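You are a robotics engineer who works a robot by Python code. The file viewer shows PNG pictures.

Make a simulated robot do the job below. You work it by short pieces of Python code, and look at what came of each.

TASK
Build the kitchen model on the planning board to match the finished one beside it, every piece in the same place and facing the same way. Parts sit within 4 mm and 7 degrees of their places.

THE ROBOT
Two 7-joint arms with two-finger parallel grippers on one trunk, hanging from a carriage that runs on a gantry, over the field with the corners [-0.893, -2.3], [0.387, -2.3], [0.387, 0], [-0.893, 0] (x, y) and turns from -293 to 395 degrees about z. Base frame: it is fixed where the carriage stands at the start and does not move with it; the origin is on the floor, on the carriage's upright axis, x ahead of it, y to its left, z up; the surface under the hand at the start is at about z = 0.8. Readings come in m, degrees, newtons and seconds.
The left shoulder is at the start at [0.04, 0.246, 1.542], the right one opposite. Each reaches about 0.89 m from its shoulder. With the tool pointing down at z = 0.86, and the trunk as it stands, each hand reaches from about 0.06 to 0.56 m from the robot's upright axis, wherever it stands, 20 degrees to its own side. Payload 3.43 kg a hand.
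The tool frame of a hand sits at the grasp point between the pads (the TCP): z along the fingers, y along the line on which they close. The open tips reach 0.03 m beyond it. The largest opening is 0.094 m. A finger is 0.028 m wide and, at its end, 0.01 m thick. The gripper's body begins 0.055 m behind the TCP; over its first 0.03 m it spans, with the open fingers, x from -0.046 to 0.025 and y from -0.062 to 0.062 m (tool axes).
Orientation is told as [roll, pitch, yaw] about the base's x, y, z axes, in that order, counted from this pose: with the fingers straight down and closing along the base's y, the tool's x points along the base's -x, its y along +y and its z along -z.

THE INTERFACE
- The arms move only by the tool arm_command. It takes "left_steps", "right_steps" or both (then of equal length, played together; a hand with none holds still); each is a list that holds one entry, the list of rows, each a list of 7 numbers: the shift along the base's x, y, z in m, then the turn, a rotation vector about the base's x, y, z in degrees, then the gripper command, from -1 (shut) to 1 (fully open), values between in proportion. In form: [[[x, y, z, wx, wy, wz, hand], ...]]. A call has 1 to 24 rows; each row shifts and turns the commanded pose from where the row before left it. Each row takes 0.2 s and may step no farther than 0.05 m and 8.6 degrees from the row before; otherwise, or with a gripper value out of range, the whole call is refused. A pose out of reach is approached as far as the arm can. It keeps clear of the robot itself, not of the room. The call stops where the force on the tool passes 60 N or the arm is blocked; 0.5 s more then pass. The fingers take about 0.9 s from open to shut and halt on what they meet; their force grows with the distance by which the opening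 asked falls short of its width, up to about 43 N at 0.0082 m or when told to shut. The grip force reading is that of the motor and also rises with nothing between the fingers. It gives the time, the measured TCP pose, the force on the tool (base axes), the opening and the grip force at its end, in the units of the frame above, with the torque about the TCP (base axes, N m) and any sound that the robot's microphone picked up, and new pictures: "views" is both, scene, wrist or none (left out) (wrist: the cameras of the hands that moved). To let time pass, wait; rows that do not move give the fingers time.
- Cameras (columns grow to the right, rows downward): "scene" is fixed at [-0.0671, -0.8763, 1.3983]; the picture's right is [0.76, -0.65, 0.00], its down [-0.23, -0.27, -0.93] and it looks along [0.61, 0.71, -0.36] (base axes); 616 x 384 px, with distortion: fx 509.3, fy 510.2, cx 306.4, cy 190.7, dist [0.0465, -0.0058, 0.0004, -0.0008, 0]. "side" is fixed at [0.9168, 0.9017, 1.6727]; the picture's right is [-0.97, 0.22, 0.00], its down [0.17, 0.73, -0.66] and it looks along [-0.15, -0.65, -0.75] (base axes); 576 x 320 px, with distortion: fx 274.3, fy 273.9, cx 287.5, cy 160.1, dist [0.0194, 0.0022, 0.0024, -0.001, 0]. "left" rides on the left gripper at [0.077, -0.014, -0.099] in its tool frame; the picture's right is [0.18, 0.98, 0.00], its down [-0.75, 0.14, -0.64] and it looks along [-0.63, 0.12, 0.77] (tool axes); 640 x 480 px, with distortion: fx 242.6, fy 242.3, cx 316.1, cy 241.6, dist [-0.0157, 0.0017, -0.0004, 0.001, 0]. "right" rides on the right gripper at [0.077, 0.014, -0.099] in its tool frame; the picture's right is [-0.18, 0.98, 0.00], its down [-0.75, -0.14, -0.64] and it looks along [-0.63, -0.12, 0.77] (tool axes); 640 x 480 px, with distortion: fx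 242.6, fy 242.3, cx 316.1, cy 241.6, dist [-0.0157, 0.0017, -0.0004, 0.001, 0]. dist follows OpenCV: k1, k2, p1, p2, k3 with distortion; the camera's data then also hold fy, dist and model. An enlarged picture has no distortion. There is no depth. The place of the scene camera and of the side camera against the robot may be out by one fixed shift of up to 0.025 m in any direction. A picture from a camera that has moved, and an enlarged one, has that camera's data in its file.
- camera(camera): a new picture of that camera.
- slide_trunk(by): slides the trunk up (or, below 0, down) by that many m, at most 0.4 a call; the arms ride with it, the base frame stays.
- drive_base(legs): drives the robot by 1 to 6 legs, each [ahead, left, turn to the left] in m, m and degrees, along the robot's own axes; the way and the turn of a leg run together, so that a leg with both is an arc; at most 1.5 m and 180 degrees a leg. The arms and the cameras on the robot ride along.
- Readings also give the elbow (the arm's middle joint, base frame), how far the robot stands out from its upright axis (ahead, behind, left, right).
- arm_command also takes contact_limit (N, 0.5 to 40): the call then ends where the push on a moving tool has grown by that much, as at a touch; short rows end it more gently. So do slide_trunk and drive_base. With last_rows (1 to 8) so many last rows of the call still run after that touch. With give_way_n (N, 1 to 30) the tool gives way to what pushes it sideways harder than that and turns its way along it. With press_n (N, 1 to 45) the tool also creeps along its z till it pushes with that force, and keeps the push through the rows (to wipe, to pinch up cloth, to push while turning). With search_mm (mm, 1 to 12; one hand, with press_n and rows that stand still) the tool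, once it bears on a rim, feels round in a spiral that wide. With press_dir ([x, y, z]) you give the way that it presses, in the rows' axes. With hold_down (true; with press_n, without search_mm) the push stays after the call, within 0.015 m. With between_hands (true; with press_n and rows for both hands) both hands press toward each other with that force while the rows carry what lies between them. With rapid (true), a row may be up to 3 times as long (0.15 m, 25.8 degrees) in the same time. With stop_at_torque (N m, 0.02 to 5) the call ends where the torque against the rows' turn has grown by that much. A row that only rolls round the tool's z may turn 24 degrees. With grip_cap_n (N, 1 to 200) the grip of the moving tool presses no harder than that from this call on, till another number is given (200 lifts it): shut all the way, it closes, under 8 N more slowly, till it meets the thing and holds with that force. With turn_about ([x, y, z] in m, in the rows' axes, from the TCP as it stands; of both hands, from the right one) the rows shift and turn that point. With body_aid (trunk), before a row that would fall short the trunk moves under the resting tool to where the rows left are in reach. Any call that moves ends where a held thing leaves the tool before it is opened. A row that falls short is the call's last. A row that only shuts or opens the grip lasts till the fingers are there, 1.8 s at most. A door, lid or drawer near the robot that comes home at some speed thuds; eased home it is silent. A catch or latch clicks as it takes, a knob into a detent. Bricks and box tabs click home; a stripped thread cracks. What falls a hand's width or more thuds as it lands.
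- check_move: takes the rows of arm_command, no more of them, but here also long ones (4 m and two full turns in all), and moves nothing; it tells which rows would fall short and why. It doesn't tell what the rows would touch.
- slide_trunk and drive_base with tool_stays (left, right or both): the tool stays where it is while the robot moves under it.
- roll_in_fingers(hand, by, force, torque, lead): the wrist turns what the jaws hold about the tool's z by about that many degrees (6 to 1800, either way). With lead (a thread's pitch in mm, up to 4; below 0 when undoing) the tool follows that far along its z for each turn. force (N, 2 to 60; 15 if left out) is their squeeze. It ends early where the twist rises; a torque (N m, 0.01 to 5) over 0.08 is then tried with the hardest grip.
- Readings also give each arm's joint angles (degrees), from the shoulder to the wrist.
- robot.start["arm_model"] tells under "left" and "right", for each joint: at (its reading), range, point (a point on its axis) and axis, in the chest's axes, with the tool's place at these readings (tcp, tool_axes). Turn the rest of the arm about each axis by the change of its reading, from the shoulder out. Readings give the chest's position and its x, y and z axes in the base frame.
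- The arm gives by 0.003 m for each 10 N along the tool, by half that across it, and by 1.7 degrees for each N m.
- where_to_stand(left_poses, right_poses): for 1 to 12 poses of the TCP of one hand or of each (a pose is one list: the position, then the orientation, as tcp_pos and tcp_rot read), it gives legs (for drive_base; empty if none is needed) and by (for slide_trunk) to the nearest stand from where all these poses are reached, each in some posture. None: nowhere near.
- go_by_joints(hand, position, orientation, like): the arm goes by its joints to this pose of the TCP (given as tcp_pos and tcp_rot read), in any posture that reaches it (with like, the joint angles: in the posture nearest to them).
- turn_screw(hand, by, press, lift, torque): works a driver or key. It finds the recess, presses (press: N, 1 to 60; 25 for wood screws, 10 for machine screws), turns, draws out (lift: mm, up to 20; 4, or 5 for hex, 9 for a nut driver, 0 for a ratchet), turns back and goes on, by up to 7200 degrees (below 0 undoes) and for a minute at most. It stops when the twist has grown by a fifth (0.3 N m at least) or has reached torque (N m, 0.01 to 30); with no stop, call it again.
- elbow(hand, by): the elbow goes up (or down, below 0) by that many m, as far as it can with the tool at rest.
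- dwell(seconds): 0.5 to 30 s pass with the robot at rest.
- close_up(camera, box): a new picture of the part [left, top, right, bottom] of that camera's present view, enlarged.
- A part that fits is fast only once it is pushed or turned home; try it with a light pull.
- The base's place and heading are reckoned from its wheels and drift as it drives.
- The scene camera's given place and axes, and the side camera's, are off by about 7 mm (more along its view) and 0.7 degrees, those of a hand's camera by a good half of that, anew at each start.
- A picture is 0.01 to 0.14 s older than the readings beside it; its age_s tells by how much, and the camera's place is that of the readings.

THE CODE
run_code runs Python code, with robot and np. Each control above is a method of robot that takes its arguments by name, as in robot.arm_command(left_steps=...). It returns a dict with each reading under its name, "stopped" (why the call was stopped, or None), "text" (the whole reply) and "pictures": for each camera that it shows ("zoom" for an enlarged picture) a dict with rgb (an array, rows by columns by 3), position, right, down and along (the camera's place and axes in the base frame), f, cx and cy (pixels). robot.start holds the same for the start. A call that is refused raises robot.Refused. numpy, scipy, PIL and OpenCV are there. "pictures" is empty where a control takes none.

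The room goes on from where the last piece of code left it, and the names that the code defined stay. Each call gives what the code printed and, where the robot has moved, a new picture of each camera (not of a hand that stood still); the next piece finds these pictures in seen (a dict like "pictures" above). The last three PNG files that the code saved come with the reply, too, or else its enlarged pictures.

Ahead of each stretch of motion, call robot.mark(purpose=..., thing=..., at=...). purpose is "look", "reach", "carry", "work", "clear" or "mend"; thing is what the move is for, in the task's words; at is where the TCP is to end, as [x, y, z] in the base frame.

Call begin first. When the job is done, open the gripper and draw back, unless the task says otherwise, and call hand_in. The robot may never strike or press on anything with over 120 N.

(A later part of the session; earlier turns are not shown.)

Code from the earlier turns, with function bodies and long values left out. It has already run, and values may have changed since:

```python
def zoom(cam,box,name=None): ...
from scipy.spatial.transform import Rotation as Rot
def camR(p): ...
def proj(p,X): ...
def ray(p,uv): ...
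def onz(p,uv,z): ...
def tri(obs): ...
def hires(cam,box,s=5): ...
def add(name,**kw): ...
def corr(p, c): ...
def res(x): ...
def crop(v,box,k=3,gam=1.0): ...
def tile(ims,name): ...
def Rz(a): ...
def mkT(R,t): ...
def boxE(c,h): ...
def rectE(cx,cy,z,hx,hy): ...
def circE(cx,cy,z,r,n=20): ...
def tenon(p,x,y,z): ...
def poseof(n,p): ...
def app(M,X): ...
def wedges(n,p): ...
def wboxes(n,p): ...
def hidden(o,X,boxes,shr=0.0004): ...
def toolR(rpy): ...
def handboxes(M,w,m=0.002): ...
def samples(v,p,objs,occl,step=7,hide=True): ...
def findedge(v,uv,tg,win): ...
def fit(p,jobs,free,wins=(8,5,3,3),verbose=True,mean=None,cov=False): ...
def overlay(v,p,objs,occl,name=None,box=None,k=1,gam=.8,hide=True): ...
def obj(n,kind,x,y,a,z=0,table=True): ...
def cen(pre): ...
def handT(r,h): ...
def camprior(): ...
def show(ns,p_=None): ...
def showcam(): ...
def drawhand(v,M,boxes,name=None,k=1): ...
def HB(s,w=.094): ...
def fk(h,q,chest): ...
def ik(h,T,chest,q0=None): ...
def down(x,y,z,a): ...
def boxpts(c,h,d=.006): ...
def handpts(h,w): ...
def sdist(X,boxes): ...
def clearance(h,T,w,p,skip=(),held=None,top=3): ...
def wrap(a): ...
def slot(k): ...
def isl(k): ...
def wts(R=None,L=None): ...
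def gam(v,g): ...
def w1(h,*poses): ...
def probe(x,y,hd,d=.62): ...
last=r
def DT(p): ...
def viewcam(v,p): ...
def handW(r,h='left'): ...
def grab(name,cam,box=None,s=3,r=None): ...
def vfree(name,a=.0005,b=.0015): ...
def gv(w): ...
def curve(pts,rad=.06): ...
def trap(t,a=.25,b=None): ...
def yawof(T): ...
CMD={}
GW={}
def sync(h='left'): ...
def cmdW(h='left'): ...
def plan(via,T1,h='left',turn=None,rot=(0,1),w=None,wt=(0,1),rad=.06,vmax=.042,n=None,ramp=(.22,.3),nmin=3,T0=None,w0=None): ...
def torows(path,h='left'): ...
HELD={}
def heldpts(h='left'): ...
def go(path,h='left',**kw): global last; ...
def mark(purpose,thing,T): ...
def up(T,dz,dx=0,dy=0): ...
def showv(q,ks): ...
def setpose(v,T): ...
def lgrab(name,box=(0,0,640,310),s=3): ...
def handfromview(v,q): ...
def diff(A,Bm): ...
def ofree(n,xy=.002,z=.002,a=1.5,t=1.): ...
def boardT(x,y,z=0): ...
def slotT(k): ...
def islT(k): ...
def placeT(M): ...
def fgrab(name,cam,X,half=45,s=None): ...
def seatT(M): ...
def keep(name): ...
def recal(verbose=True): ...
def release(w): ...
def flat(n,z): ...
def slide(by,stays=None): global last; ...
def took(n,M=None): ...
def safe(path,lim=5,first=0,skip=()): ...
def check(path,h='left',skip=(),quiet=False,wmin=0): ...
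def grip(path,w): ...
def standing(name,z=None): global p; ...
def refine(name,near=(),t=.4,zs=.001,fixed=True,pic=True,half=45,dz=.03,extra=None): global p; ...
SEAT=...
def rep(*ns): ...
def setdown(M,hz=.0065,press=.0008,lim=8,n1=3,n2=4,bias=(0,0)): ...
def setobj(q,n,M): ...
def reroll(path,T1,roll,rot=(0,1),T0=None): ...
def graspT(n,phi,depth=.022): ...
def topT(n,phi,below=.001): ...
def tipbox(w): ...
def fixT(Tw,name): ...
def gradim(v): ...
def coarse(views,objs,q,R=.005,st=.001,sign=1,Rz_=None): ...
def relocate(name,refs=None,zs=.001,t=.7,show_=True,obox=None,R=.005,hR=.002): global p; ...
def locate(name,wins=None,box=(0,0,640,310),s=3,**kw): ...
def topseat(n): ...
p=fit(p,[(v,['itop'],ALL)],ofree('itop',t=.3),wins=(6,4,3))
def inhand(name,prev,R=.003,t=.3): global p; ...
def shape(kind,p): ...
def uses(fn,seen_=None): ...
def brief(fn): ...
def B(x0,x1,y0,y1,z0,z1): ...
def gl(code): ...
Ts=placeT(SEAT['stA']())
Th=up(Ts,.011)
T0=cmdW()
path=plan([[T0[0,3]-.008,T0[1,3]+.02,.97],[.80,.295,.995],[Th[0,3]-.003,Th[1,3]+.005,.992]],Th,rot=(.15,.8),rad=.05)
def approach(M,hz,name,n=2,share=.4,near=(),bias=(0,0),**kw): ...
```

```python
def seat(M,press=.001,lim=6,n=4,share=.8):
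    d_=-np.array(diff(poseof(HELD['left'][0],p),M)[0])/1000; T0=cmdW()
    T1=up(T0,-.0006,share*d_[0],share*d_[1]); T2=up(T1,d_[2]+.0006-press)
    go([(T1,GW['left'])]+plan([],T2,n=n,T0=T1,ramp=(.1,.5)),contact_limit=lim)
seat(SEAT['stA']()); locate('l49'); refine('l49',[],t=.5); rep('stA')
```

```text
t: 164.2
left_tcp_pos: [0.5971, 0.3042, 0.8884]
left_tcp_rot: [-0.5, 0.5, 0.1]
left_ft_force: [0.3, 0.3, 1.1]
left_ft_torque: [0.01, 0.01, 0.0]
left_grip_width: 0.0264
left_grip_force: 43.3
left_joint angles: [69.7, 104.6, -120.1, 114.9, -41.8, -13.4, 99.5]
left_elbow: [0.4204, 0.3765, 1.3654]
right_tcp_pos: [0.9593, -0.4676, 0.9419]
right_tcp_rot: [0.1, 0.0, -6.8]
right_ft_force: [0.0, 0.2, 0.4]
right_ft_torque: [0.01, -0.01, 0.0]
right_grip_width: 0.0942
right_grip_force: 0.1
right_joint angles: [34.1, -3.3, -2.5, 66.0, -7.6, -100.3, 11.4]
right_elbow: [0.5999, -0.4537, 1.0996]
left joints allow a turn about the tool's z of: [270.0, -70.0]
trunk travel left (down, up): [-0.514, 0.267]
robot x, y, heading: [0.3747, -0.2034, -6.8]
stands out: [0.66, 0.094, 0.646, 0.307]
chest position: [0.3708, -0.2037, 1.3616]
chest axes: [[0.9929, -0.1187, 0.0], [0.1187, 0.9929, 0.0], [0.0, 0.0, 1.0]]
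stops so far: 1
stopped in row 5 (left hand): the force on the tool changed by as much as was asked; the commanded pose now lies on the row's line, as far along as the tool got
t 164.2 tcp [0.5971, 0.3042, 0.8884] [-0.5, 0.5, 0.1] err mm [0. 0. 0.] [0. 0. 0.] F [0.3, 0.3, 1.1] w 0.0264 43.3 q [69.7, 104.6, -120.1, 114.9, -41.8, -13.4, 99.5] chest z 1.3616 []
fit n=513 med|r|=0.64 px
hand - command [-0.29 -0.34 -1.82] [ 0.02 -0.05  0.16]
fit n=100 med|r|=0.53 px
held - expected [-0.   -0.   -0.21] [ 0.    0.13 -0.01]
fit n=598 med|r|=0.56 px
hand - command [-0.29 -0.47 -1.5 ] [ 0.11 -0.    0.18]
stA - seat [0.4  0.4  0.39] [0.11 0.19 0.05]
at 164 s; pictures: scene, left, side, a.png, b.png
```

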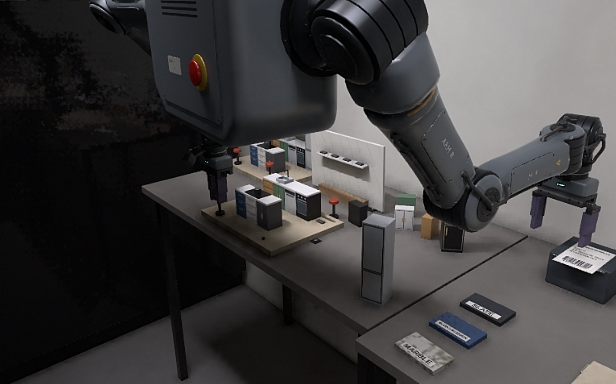

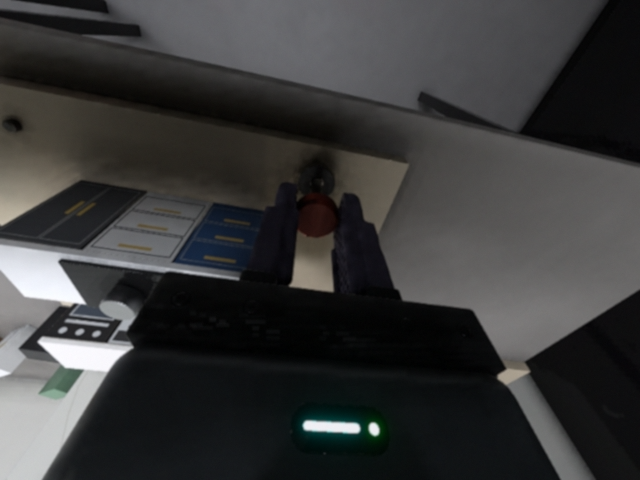

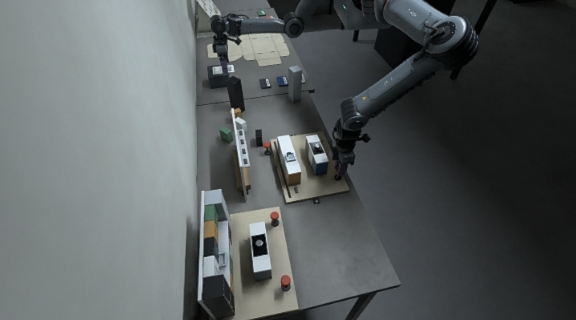

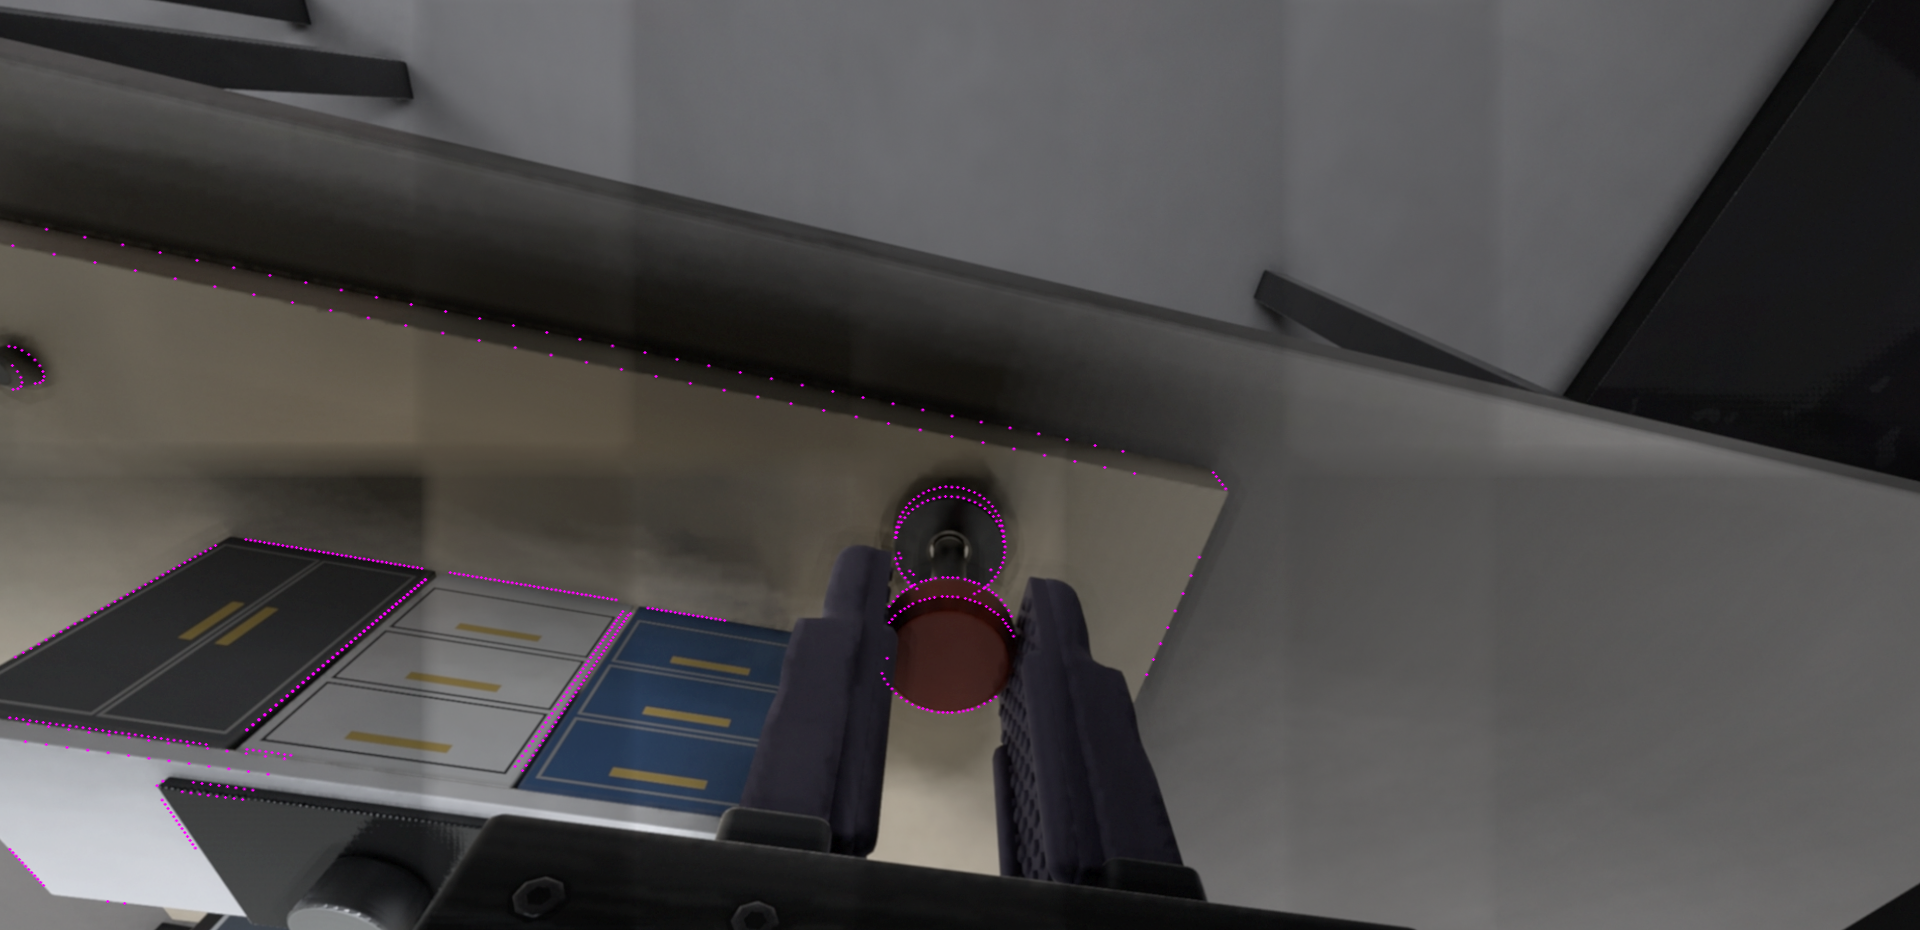

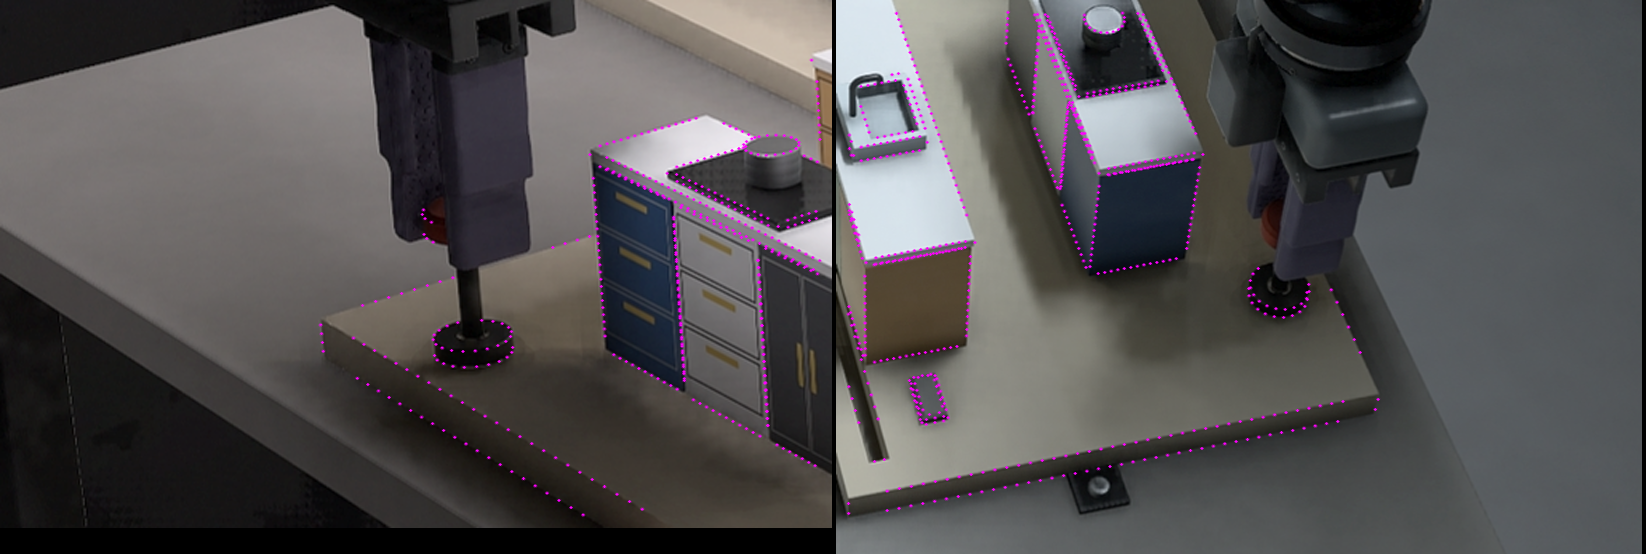

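```python
def chk(poses,dz=0,verbose=False,T0=None):
    T0=cmdW() if T0 is None else T0; rows=[]; 
    for q in poses:
        T1=down(q[0],q[1],q[2]-dz,q[3]); 
        rows.append(list(T1[:3,3]-T0[:3,3])+list(np.degrees(Rot.from_matrix(T1[:3,:3]@T0[:3,:3].T).as_rotvec()))+[0.]); T0=T1
    try: return robot.check_move(left_steps=[[[float(x) for x in r] for r in rows]])['text']
    except robot.Refused as e: return 'REF '+str(e)
seqs={'stB':[(.597,.305,.96,0),(.84,.096,.98,-30),(.841,.096,.872,-30),(.84,.096,.99,-30),(.597,.096,.99,-30),(.597,.096,.887,-30),(.597,.096,.96,-30)],
 'wall':[(.597,.305,.99,0),(.955,.169,1.06,-90),(.955,.169,1.01,-90),(.955,.169,1.05,-90),(.80,.2,1.05,-90),(.80,.2,1.005,-90),(.8,.2,1.06,-90),(.934,-.08,1.0,36),(.934,-.08,.866,36),(.8,-.02,1.04,0),(.778,.277,1.04,0),(.778,.277,1.0,0)],
 'btall':[(.778,.277,1.05,0),(.915,-.244,1.05,40),(.915,-.244,.98,40),(.915,-.244,1.1,40),(.70,0,1.12,0),(.70,.33,1.12,0),(.751,.33,.997,0)],
 'wu':[(.778,.277,1.05,0),(.864,.024,1.0,-90),(.864,.024,.885,-187),(.8,-.02,1.04,-90),(.778,.225,1.04,0),(.947,-.154,1.0,-77),(.947,-.154,.885,-77),(.778,.174,1.04,0),(1.004,-.03,1.0,-140),(1.004,-.03,.885,-140),(.778,.123,1.04,0)],
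 'fridge':[(.778,.123,1.05,0),(.611,-.263,1.05,16),(.611,-.263,.98,16),(.611,-.263,1.02,16),(.751,.07,1.02,0),(.751,.07,.997,0)]}
for dz in (0,.06,.12):
    for k,s in seqs.items(): print(dz,k,chk(s,dz)[:420])
```

```text
0 stB left hand would fall short: row 5, 7 (row 5: joint 4 at its end (1 is at the shoulder); short by 0.039 m and 0.0 degrees; another posture of the arm reaches the last pose; with body_aid the robot looks for a place from which the rows are in reach)
0 wall left hand would fall short: row 8, 9 (row 8: joint 5, 7 at its end (1 is at the shoulder); short by 0.022 m and 9.0 degrees; another posture of the arm reaches the last pose; with body_aid the robot looks for a place from which the rows are in reach)
0 btall left hand would fall short: row 2, 3, 4, 5, 6, 7 (row 2: joint 5, 7 at its end (1 is at the shoulder); short by 0.274 m and 20.0 degrees; another posture of the arm reaches the last pose; with body_aid the robot looks for a place from which the rows are in reach)
0 wu every row is in reach
0 fridge left hand would fall short: row 2, 3, 4, 5 (row 2: joint 5, 7 at its end (1 is at the shoulder); short by 0.313 m and 12.0 degrees; another posture of the arm reaches the last pose; with body_aid the robot looks for a place from which the rows are in reach)
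0.06 stB every row is in reach
0.06 wall every row is in reach
0.06 btall left hand would fall short: row 2, 3, 4, 5, 6, 7 (row 2: joint 5, 7 at its end (1 is at the shoulder); short by 0.244 m and 19.0 degrees; another posture of the arm reaches the last pose; with body_aid the robot looks for a place from which the rows are in reach)
0.06 wu every row is in reach
0.06 fridge left hand would fall short: row 2, 3, 4, 5 (row 2: joint 5, 7 at its end (1 is at the shoulder); short by 0.288 m and 11.0 degrees; another posture of the arm reaches the last pose; with body_aid the robot looks for a place from which the rows are in reach)
0.12 stB every row is in reach
0.12 wall every row is in reach
0.12 btall left hand would fall short: row 2, 3, 4, 5, 6, 7 (row 2: joint 5, 7 at its end (1 is at the shoulder); short by 0.184 m and 14.0 degrees; another posture of the arm reaches the last pose; with body_aid the robot looks for a place from which the rows are in reach)
0.12 wu left hand would fall short: row 10 (row 10: joint 3 at its end (1 is at the shoulder); short by 0.021 m and 0.0 degrees; another posture of the arm reaches the last pose; with body_aid the robot looks for a place from which the rows are in reach)
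0.12 fridge left hand would fall short: row 2, 3, 4, 5 (row 2: joint 5, 7 at its end (1 is at the shoulder); short by 0.254 m and 10.0 degrees; another posture of the arm reaches the last pose; with body_aid the robot looks for a place from which the rows are in reach)
at 164 s; pictures: scene, side
```

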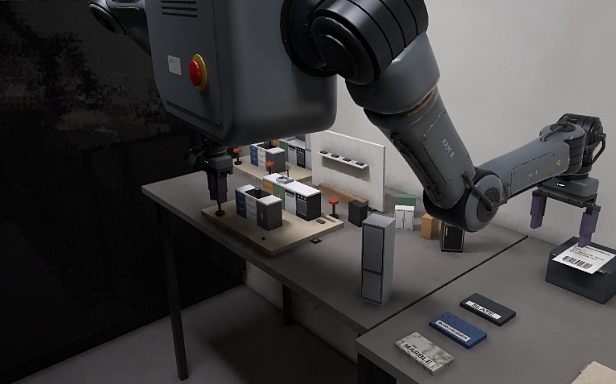

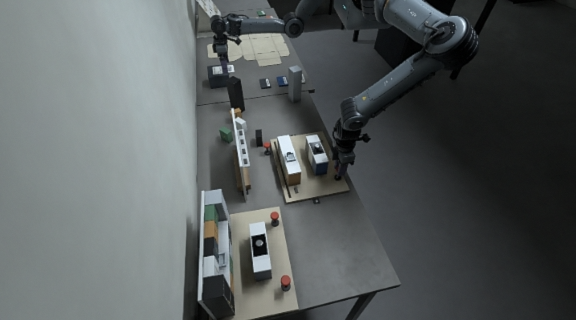

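```python
seqs['btall']=[(.778,.277,1.05,0),(.85,0,1.07,-70),(.915,-.244,1.05,-140),(.915,-.244,.98,-140),(.915,-.244,1.1,-140),(.70,0,1.12,-170),(.70,.33,1.12,-180),(.751,.33,.997,-180),(.751,.33,1.05,-180),(.864,.024,1.04,-187),(.864,.024,.885,-187)]
seqs['btall2']=[(.778,.277,1.05,0),(.85,0,1.07,-70),(.915,-.244,1.05,-140),(.915,-.244,.98,-140),(.915,-.244,1.06,-140),(.87,0,1.06,-170),(.87,.39,1.03,-180),(.74,.39,1.01,-180),(.751,.33,.997,-180)]
seqs['fridge']=[(.778,.123,1.05,0),(.7,-.1,1.05,-80),(.611,-.263,1.05,-163),(.611,-.263,.98,-163),(.611,-.263,1.02,-163),(.751,.07,1.02,-180),(.751,.07,.997,-180)]
seqs['fridgeFB']=[(.778,.123,1.05,0),(.631,-.257,1.05,-73),(.631,-.257,.98,-73),(.631,-.257,1.02,-73),(.771,.07,1.02,-90),(.771,.07,.997,-90)]
for dz in (.06,.09):
    for k in ['btall','btall2','fridge','fridgeFB','wu']: print(dz,k,chk(seqs[k],dz)[:300])
print([(j['range']) for j in robot.start['arm_model']['left']['joints']] if 'joints' in robot.start['arm_model']['left'] else robot.start['arm_model']['left'])
```

```text
0.06 btall left hand would fall short: row 7, 8 (row 7: joint 3, 5 at its end (1 is at the shoulder); short by 0.176 m and 5.0 degrees; another posture of the arm reaches the last pose; with body_aid the robot looks for a place from which the rows are in reach)
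0.06 btall2 every row is in reach
0.06 fridge every row is in reach
0.06 fridgeFB every row is in reach
0.06 wu every row is in reach
0.09 btall every row is in reach
0.09 btall2 every row is in reach
0.09 fridge every row is in reach
0.09 fridgeFB every row is in reach
0.09 wu every row is in reach
{'at': [25.63, 3.24, 4.7, 74.83, 4.73, -100.67, -10.28], 'range': [[-66.0, 170.0], [-23.0, 147.0], [-147.0, 147.0], [2.0, 144.0], [-84.0, 84.0], [-115.0, 115.0], [-172.0, 172.0]], 'point': [[0.04, 0.1732, 0.0], [0.04, 0.2462, 0.0], [0.0839, 0.2519, -0.0915], [0.2143, 0.2679, -0.2914], [0.4969, 0.2954, -0.2699], [0.5725, 0.3091, -0.2554], [0.5725, 0.3091, -0.3104]], 'axis': [[0.0, -1.0, 0.0], [0.9016, 0.0, 0.4325], [-0.4318, -0.0564, 0.9002], [0.0981, -0.9951, -0.0153], [-0.1822, -0.0331, 0.9827], [0.1785, -0.9839, 0.0], [0.0, 0.0, 1.0]], 'slides': [False, False, False, False, False, False, False], 'tcp': [0.5725, 0.3091, -0.4454], 'tool_axes': [[-1.0, -0.0001, 0.0], [-0.0001, 1.0, 0.0], [0.0, 0.0, -1.0]]}
at 164 s; pictures: scene, side
```

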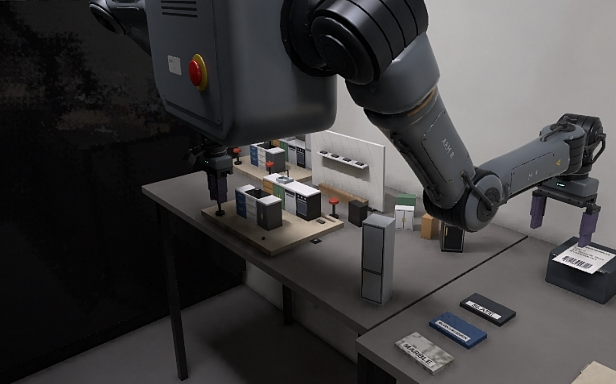

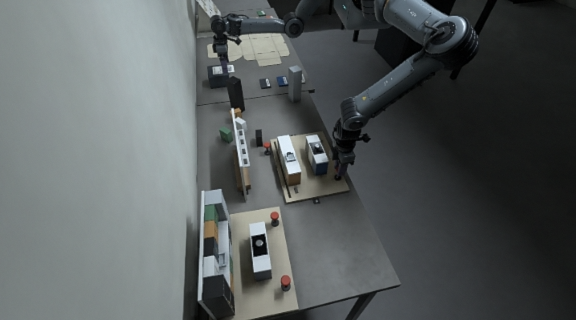

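```python
flat('stA',p['board.z'])
rel=release(.042); mark('clear','stool',up(cmdW(),.09)); go(rel); slide(.09)
T0=cmdW()
for yw in (0,-20,-40,-60,-90):
    Tg=down(p['stB.x'],p['stB.y'],p['zt']+p['sth']-.011+.03,yw)
    path=plan([[Tg[0,3]-.01,Tg[1,3]+.005,.975]],Tg,rot=(0,.75),rad=.06)
    o=check(path,quiet=True,skip=('stB',)); print(yw,[(b_,round(a_)) for a_,b_ in o])
```

```text
t 165.1 tcp [0.597, 0.3042, 0.8884] [-0.5, 0.5, 0.1] err mm [-0.1  0.   0. ] [-0.  0.  0.] F [0.6, 0.2, -0.9] w 0.0423 0.0 q [69.7, 104.6, -120.1, 114.8, -41.7, -13.4, 99.5] chest z 1.3616 []
t 166.7 chest dz 0.08970000000000011 stopped None [('left', array([ 1. ,  0.3, -2.9])), ('right', array([ 0.3,  0.9, -1.3]))]
0 [('itop', 60), ('itop', 57), ('hob', 46), ('hob', 40), ('hob', 41), ('sink', 27), ('sink', 31), ('ltop', 52), ('ltop', 36), ('ltop', 26), ('wblack', 16), ('wblack', 14), ('wblack', 11)]
-20 [('itop', 60), ('itop', 57), ('hob', 46), ('hob', 40), ('hob', 40), ('sink', 26), ('sink', 32), ('ltop', 52), ('ltop', 34), ('ltop', 24), ('wblack', 18), ('wblack', 16), ('wblack', 14)]
-40 [('itop', 60), ('itop', 57), ('hob', 46), ('hob', 40), ('hob', 40), ('sink', 28), ('sink', 31), ('ltop', 52), ('ltop', 32), ('ltop', 18), ('ltop', 19), ('ltop', 20), ('ltop', 21)]
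-60 [('itop', 60), ('itop', 57), ('hob', 46), ('hob', 40), ('sink', 37), ('sink', 27), ('sink', 31), ('ltop', 52), ('ltop', 31), ('ltop', 9), ('ltop', 8), ('oven', 9), ('oven', 10)]
-90 [('itop', 60), ('itop', 58), ('hob', 55), ('hob', 43), ('hob', 40), ('sink', 37), ('sink', 28), ('sink', 27), ('sink', 48), ('ltop', 51), ('ltop', 33), ('ltop', 10), ('ltop', 8), ('ltop', 6), ('ltop', 7), ('ltop', 8)]
at 167 s; pictures: scene, right, left, side
```

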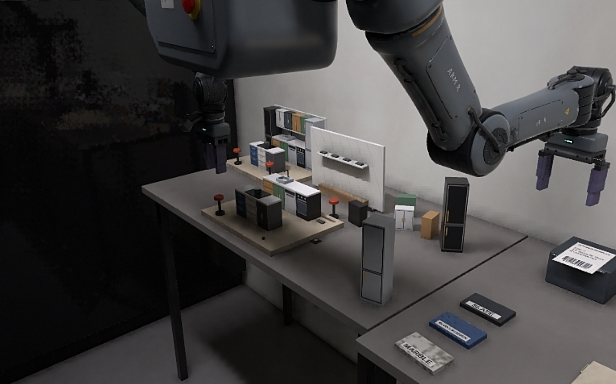

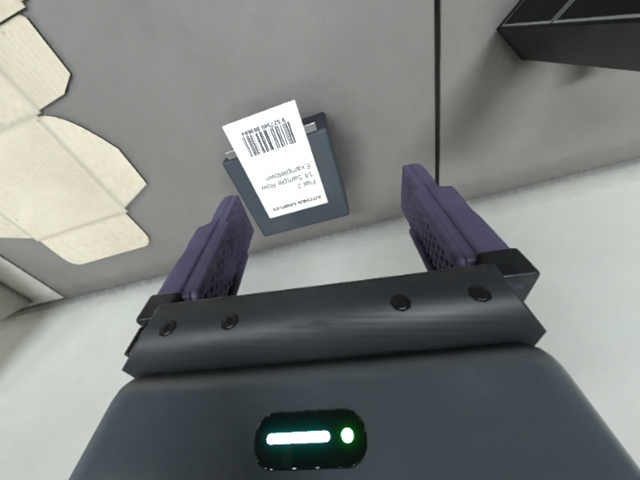

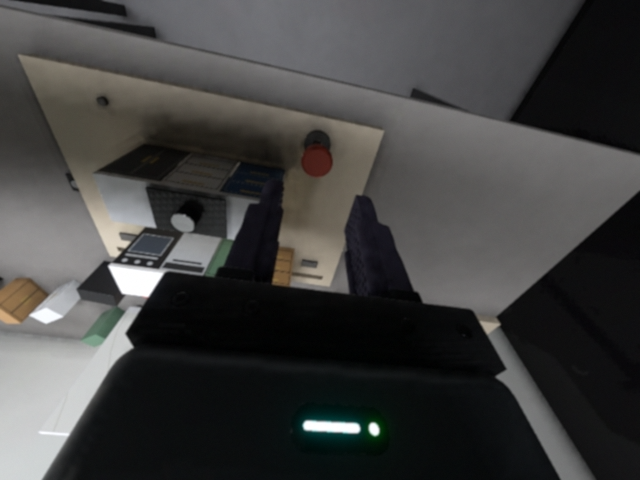

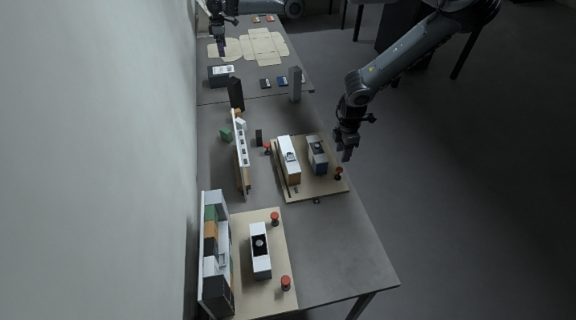

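```python
Tg=down(p['stB.x'],p['stB.y'],p['zt']+p['sth']-.011+.03,-30)
path=plan([[Tg[0,3]-.004,Tg[1,3]+.003,.975]],Tg,rot=(0,.75),rad=.06)
if safe(path):
    mark('reach','stool',Tg); go(grip(path,0.)); took('stB'); locate('l50'); standing('l50')
```

```text
13 rows: itop 60; itop 57; hob 46; hob 40; hob 40; sink 26; sink 31; sink 52; ltop 35; ltop 24; stB 12; stB 7; stB 7;
every row is in reach
t 170.6 tcp [0.8414, 0.0957, 0.8693] [0.1, -0.1, -29.8] err mm [-0.   0.4 -2.2] [ 0.04 -0.14 -0.07] F [-0.9, 0.5, -0.1] w 0.0261 43.4 q [66.4, 47.0, -114.4, 80.0, -46.1, -9.0, 100.0] chest z 1.4492 []
fit n=235 med|r|=0.43 px
hand - command [-0.86 -0.21 -2.2 ] [-0.21 -0.09  0.11]
fit n=80 med|r|=0.67 px
held - expected [ 0.59 -0.15  1.64] [0.11 0.11 0.04]
fit n=79 med|r|=0.66 px
[[-0.8654  0.5011 -0.0032 -0.0004]
 [ 0.5011  0.8654 -0.0024  0.0007]
 [ 0.0015 -0.0037 -1.      0.0706]]
at 171 s; pictures: scene, left, side, a.png
```

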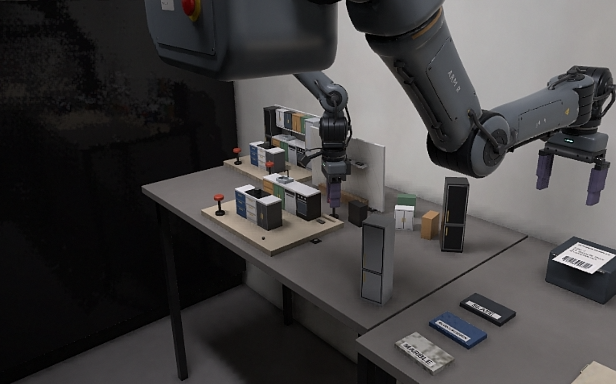

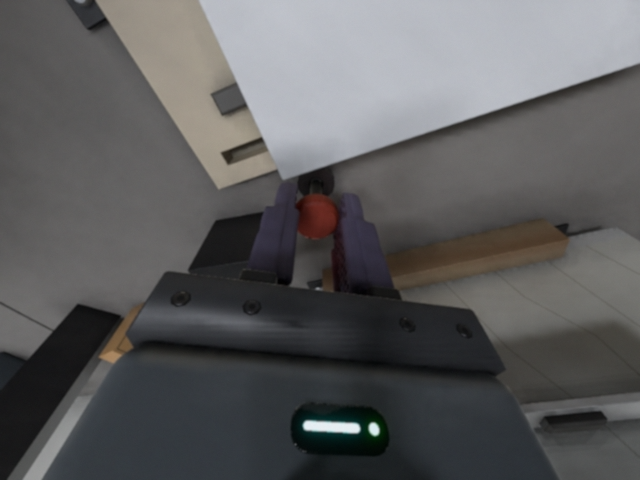

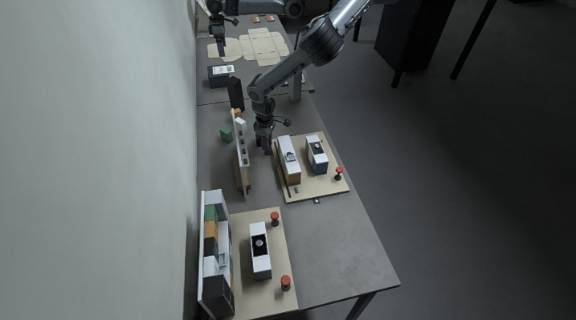

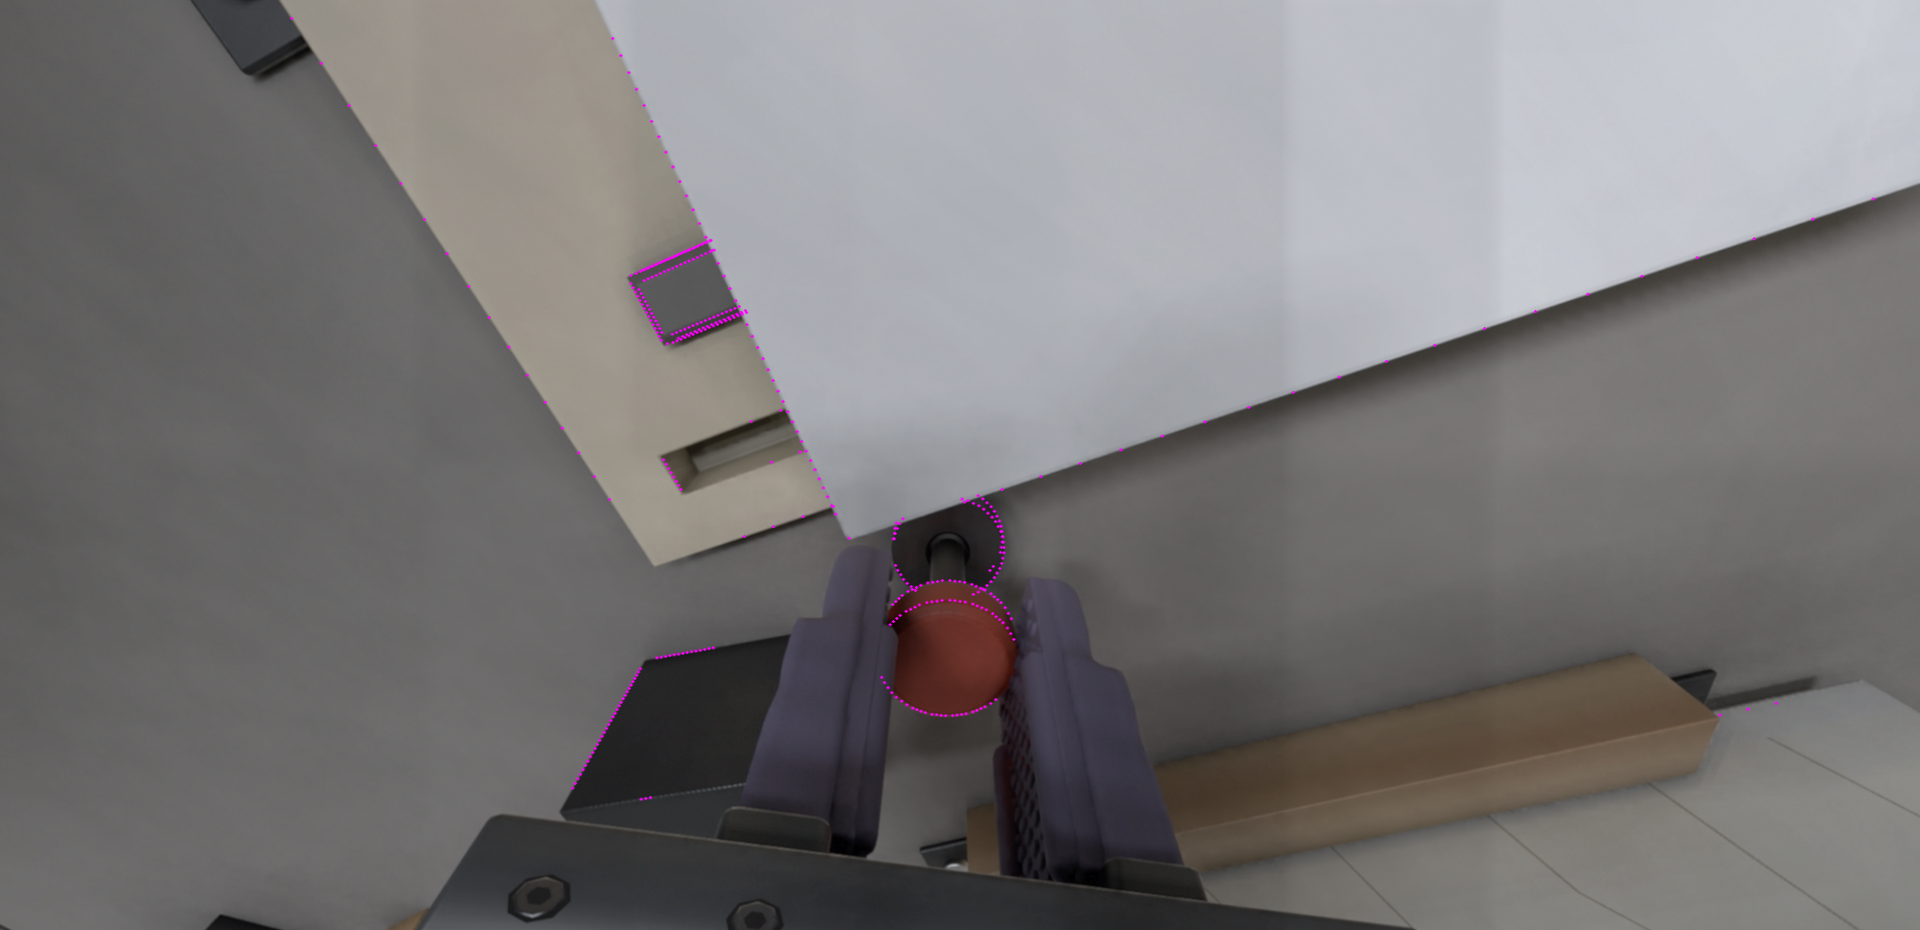

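```python
Ts=placeT(SEAT['stB']()); Th=up(Ts,.010); print(Th[:3,3],yawof(Th))
T0=cmdW()
path=plan([[T0[0,3],T0[1,3]-.004,.982],[Th[0,3],Th[1,3]-.004,.982]],Th,rot=(.15,.8),rad=.05)
if safe(path,first=1,lim=4.5):
    o=check(path,quiet=True)
    if min(a_ for a_,b_ in o[2:-2])>=12:
        mark('carry','stool',Ts); go(path); locate('l51'); refine('l51',[],t=.5); rep('stB')
```

```text
[0.5958 0.0958 0.8955] -30.302360672268193
14 rows: table 5; board 10; ltop 28; ltop 24; ltop 14; ltop 20; ltop 20; itop 27; itop 27; itop 23; itop 27; itop 21; board 10; board 5;
every row is in reach
t 173.9 tcp [0.5966, 0.0945, 0.8919] [-0.4, -0.1, -30.4] err mm [ 0.6  0.5 -3. ] [-0.18  0.2  -0.37] F [-0.4, 0.0, -0.3] w 0.0262 42.9 q [55.9, 67.5, -122.3, 118.7, -32.0, -37.4, 100.5] chest z 1.4535 []
fit n=782 med|r|=0.97 px
hand - command [ 0.48 -1.74 -3.21] [-0.16  0.09  0.06]
fit n=101 med|r|=0.35 px
held - expected [ 0.21 -0.19 -0.92] [ 0.02  0.36 -0.  ]
fit n=913 med|r|=0.90 px
hand - command [ 0.18 -1.83 -2.86] [-0.22  0.05  0.05]
stB - seat [ 0.24 -2.24  6.38] [-0.15  0.46  0.04]
at 174 s; pictures: scene, left, side, a.png, b.png
```

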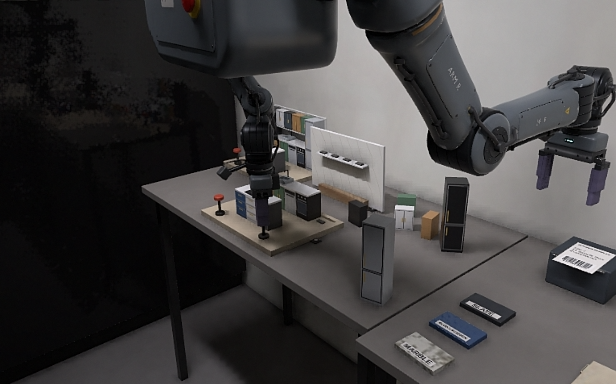

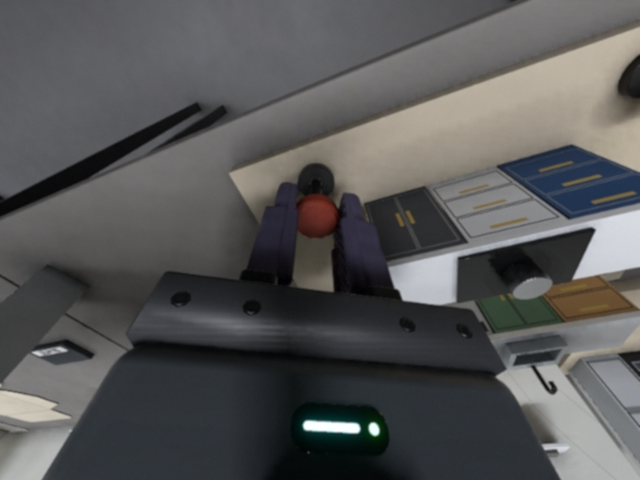

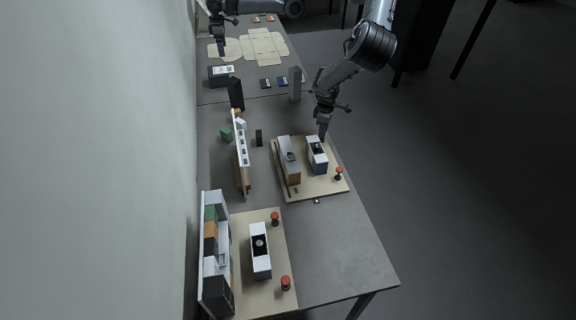

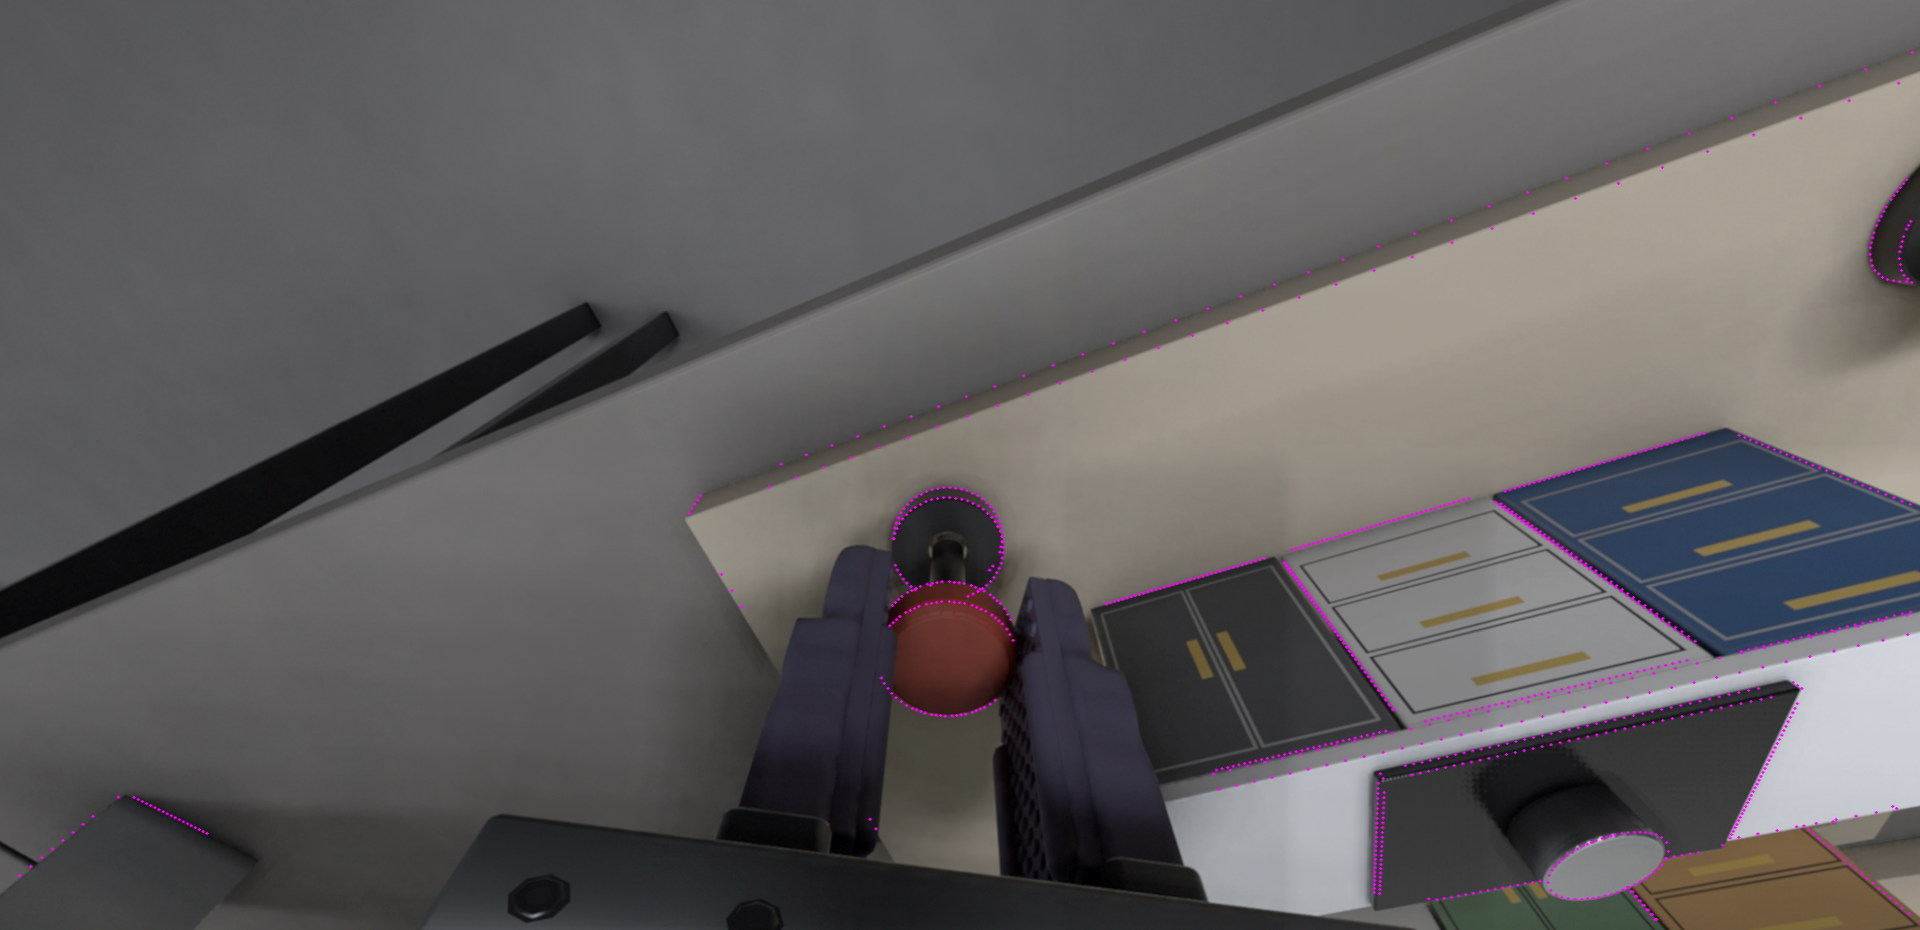

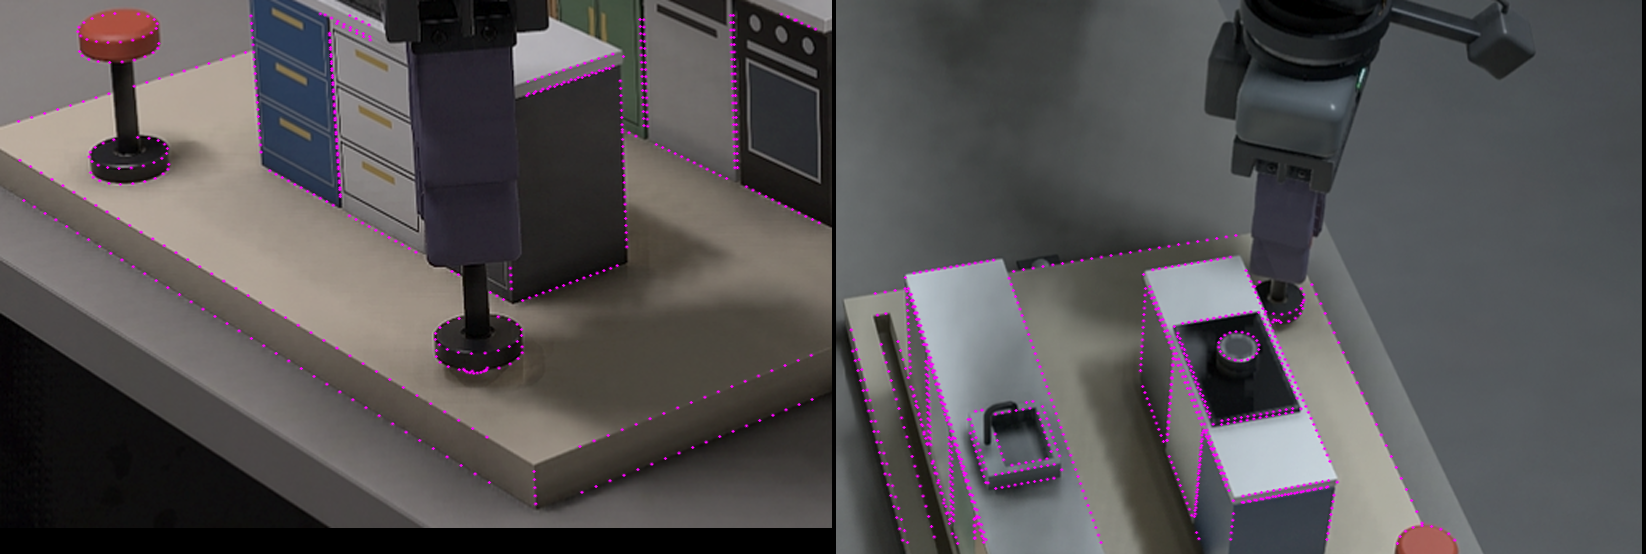

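```python
refine('l51',['dgrey','white','blue','itop','hob'],t=.5); rep('stB','dgrey','white','blue','itop','hob')
d_=-np.array(diff(poseof('stB',p),SEAT['stB']())[0])/1000; T0=cmdW()
T1=up(T0,0,d_[0],d_[1]*1.0); T2=up(T1,d_[2]-.001)
if abs(d_[1]-.0022)<.001:
    go(plan([],T1,n=2)+plan([],T2,n=4,T0=T1,ramp=(.1,.5)),contact_limit=6)
    locate('l52'); refine('l52',[],t=.5); rep('stB')
```

```text
fit n=1384 med|r|=0.42 px
hand - command [ 0.75 -0.66 -3.56] [-0.35  0.13 -0.12]
stB - seat [ 0.6  -1.22  6.01] [-0.24  0.46 -0.01]
dgrey - seat [-0.18  0.69  0.33] [ 0.    0.   -0.39]
white - seat [-0.21 -0.46  0.37] [0.   0.   0.17]
blue - seat [-0.18 -1.11  0.32] [0.  0.  0.8]
itop - seat [-0.18 -0.74  0.04] [0.05 0.01 0.13]
hob - seat [ 0.31 -0.39  0.05] [-0.05 -0.01 -0.13]
t 175.3 tcp [0.5956, 0.0951, 0.8882] [-0.4, -0.2, -30.3] err mm [ 0.2 -0.1  0.3] [-0.23  0.12 -0.27] F [0.4, -0.3, 0.4] w 0.0262 43.5 q [55.2, 67.2, -122.5, 117.9, -30.9, -37.3, 99.8] chest z 1.4535 []
fit n=728 med|r|=0.44 px
hand - command [ 0.1  -0.44 -1.58] [-0.31  0.05 -0.05]
fit n=101 med|r|=0.39 px
held - expected [ 0.34 -0.1  -0.84] [-0.08  0.08 -0.02]
fit n=865 med|r|=0.41 px
hand - command [ 0.09 -0.4  -1.49] [-0.35  0.06 -0.07]
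stB - seat [-0.5   0.26  0.89] [-0.31  0.42  0.01]
at 175 s; pictures: scene, left, side, a.png, b.png
```

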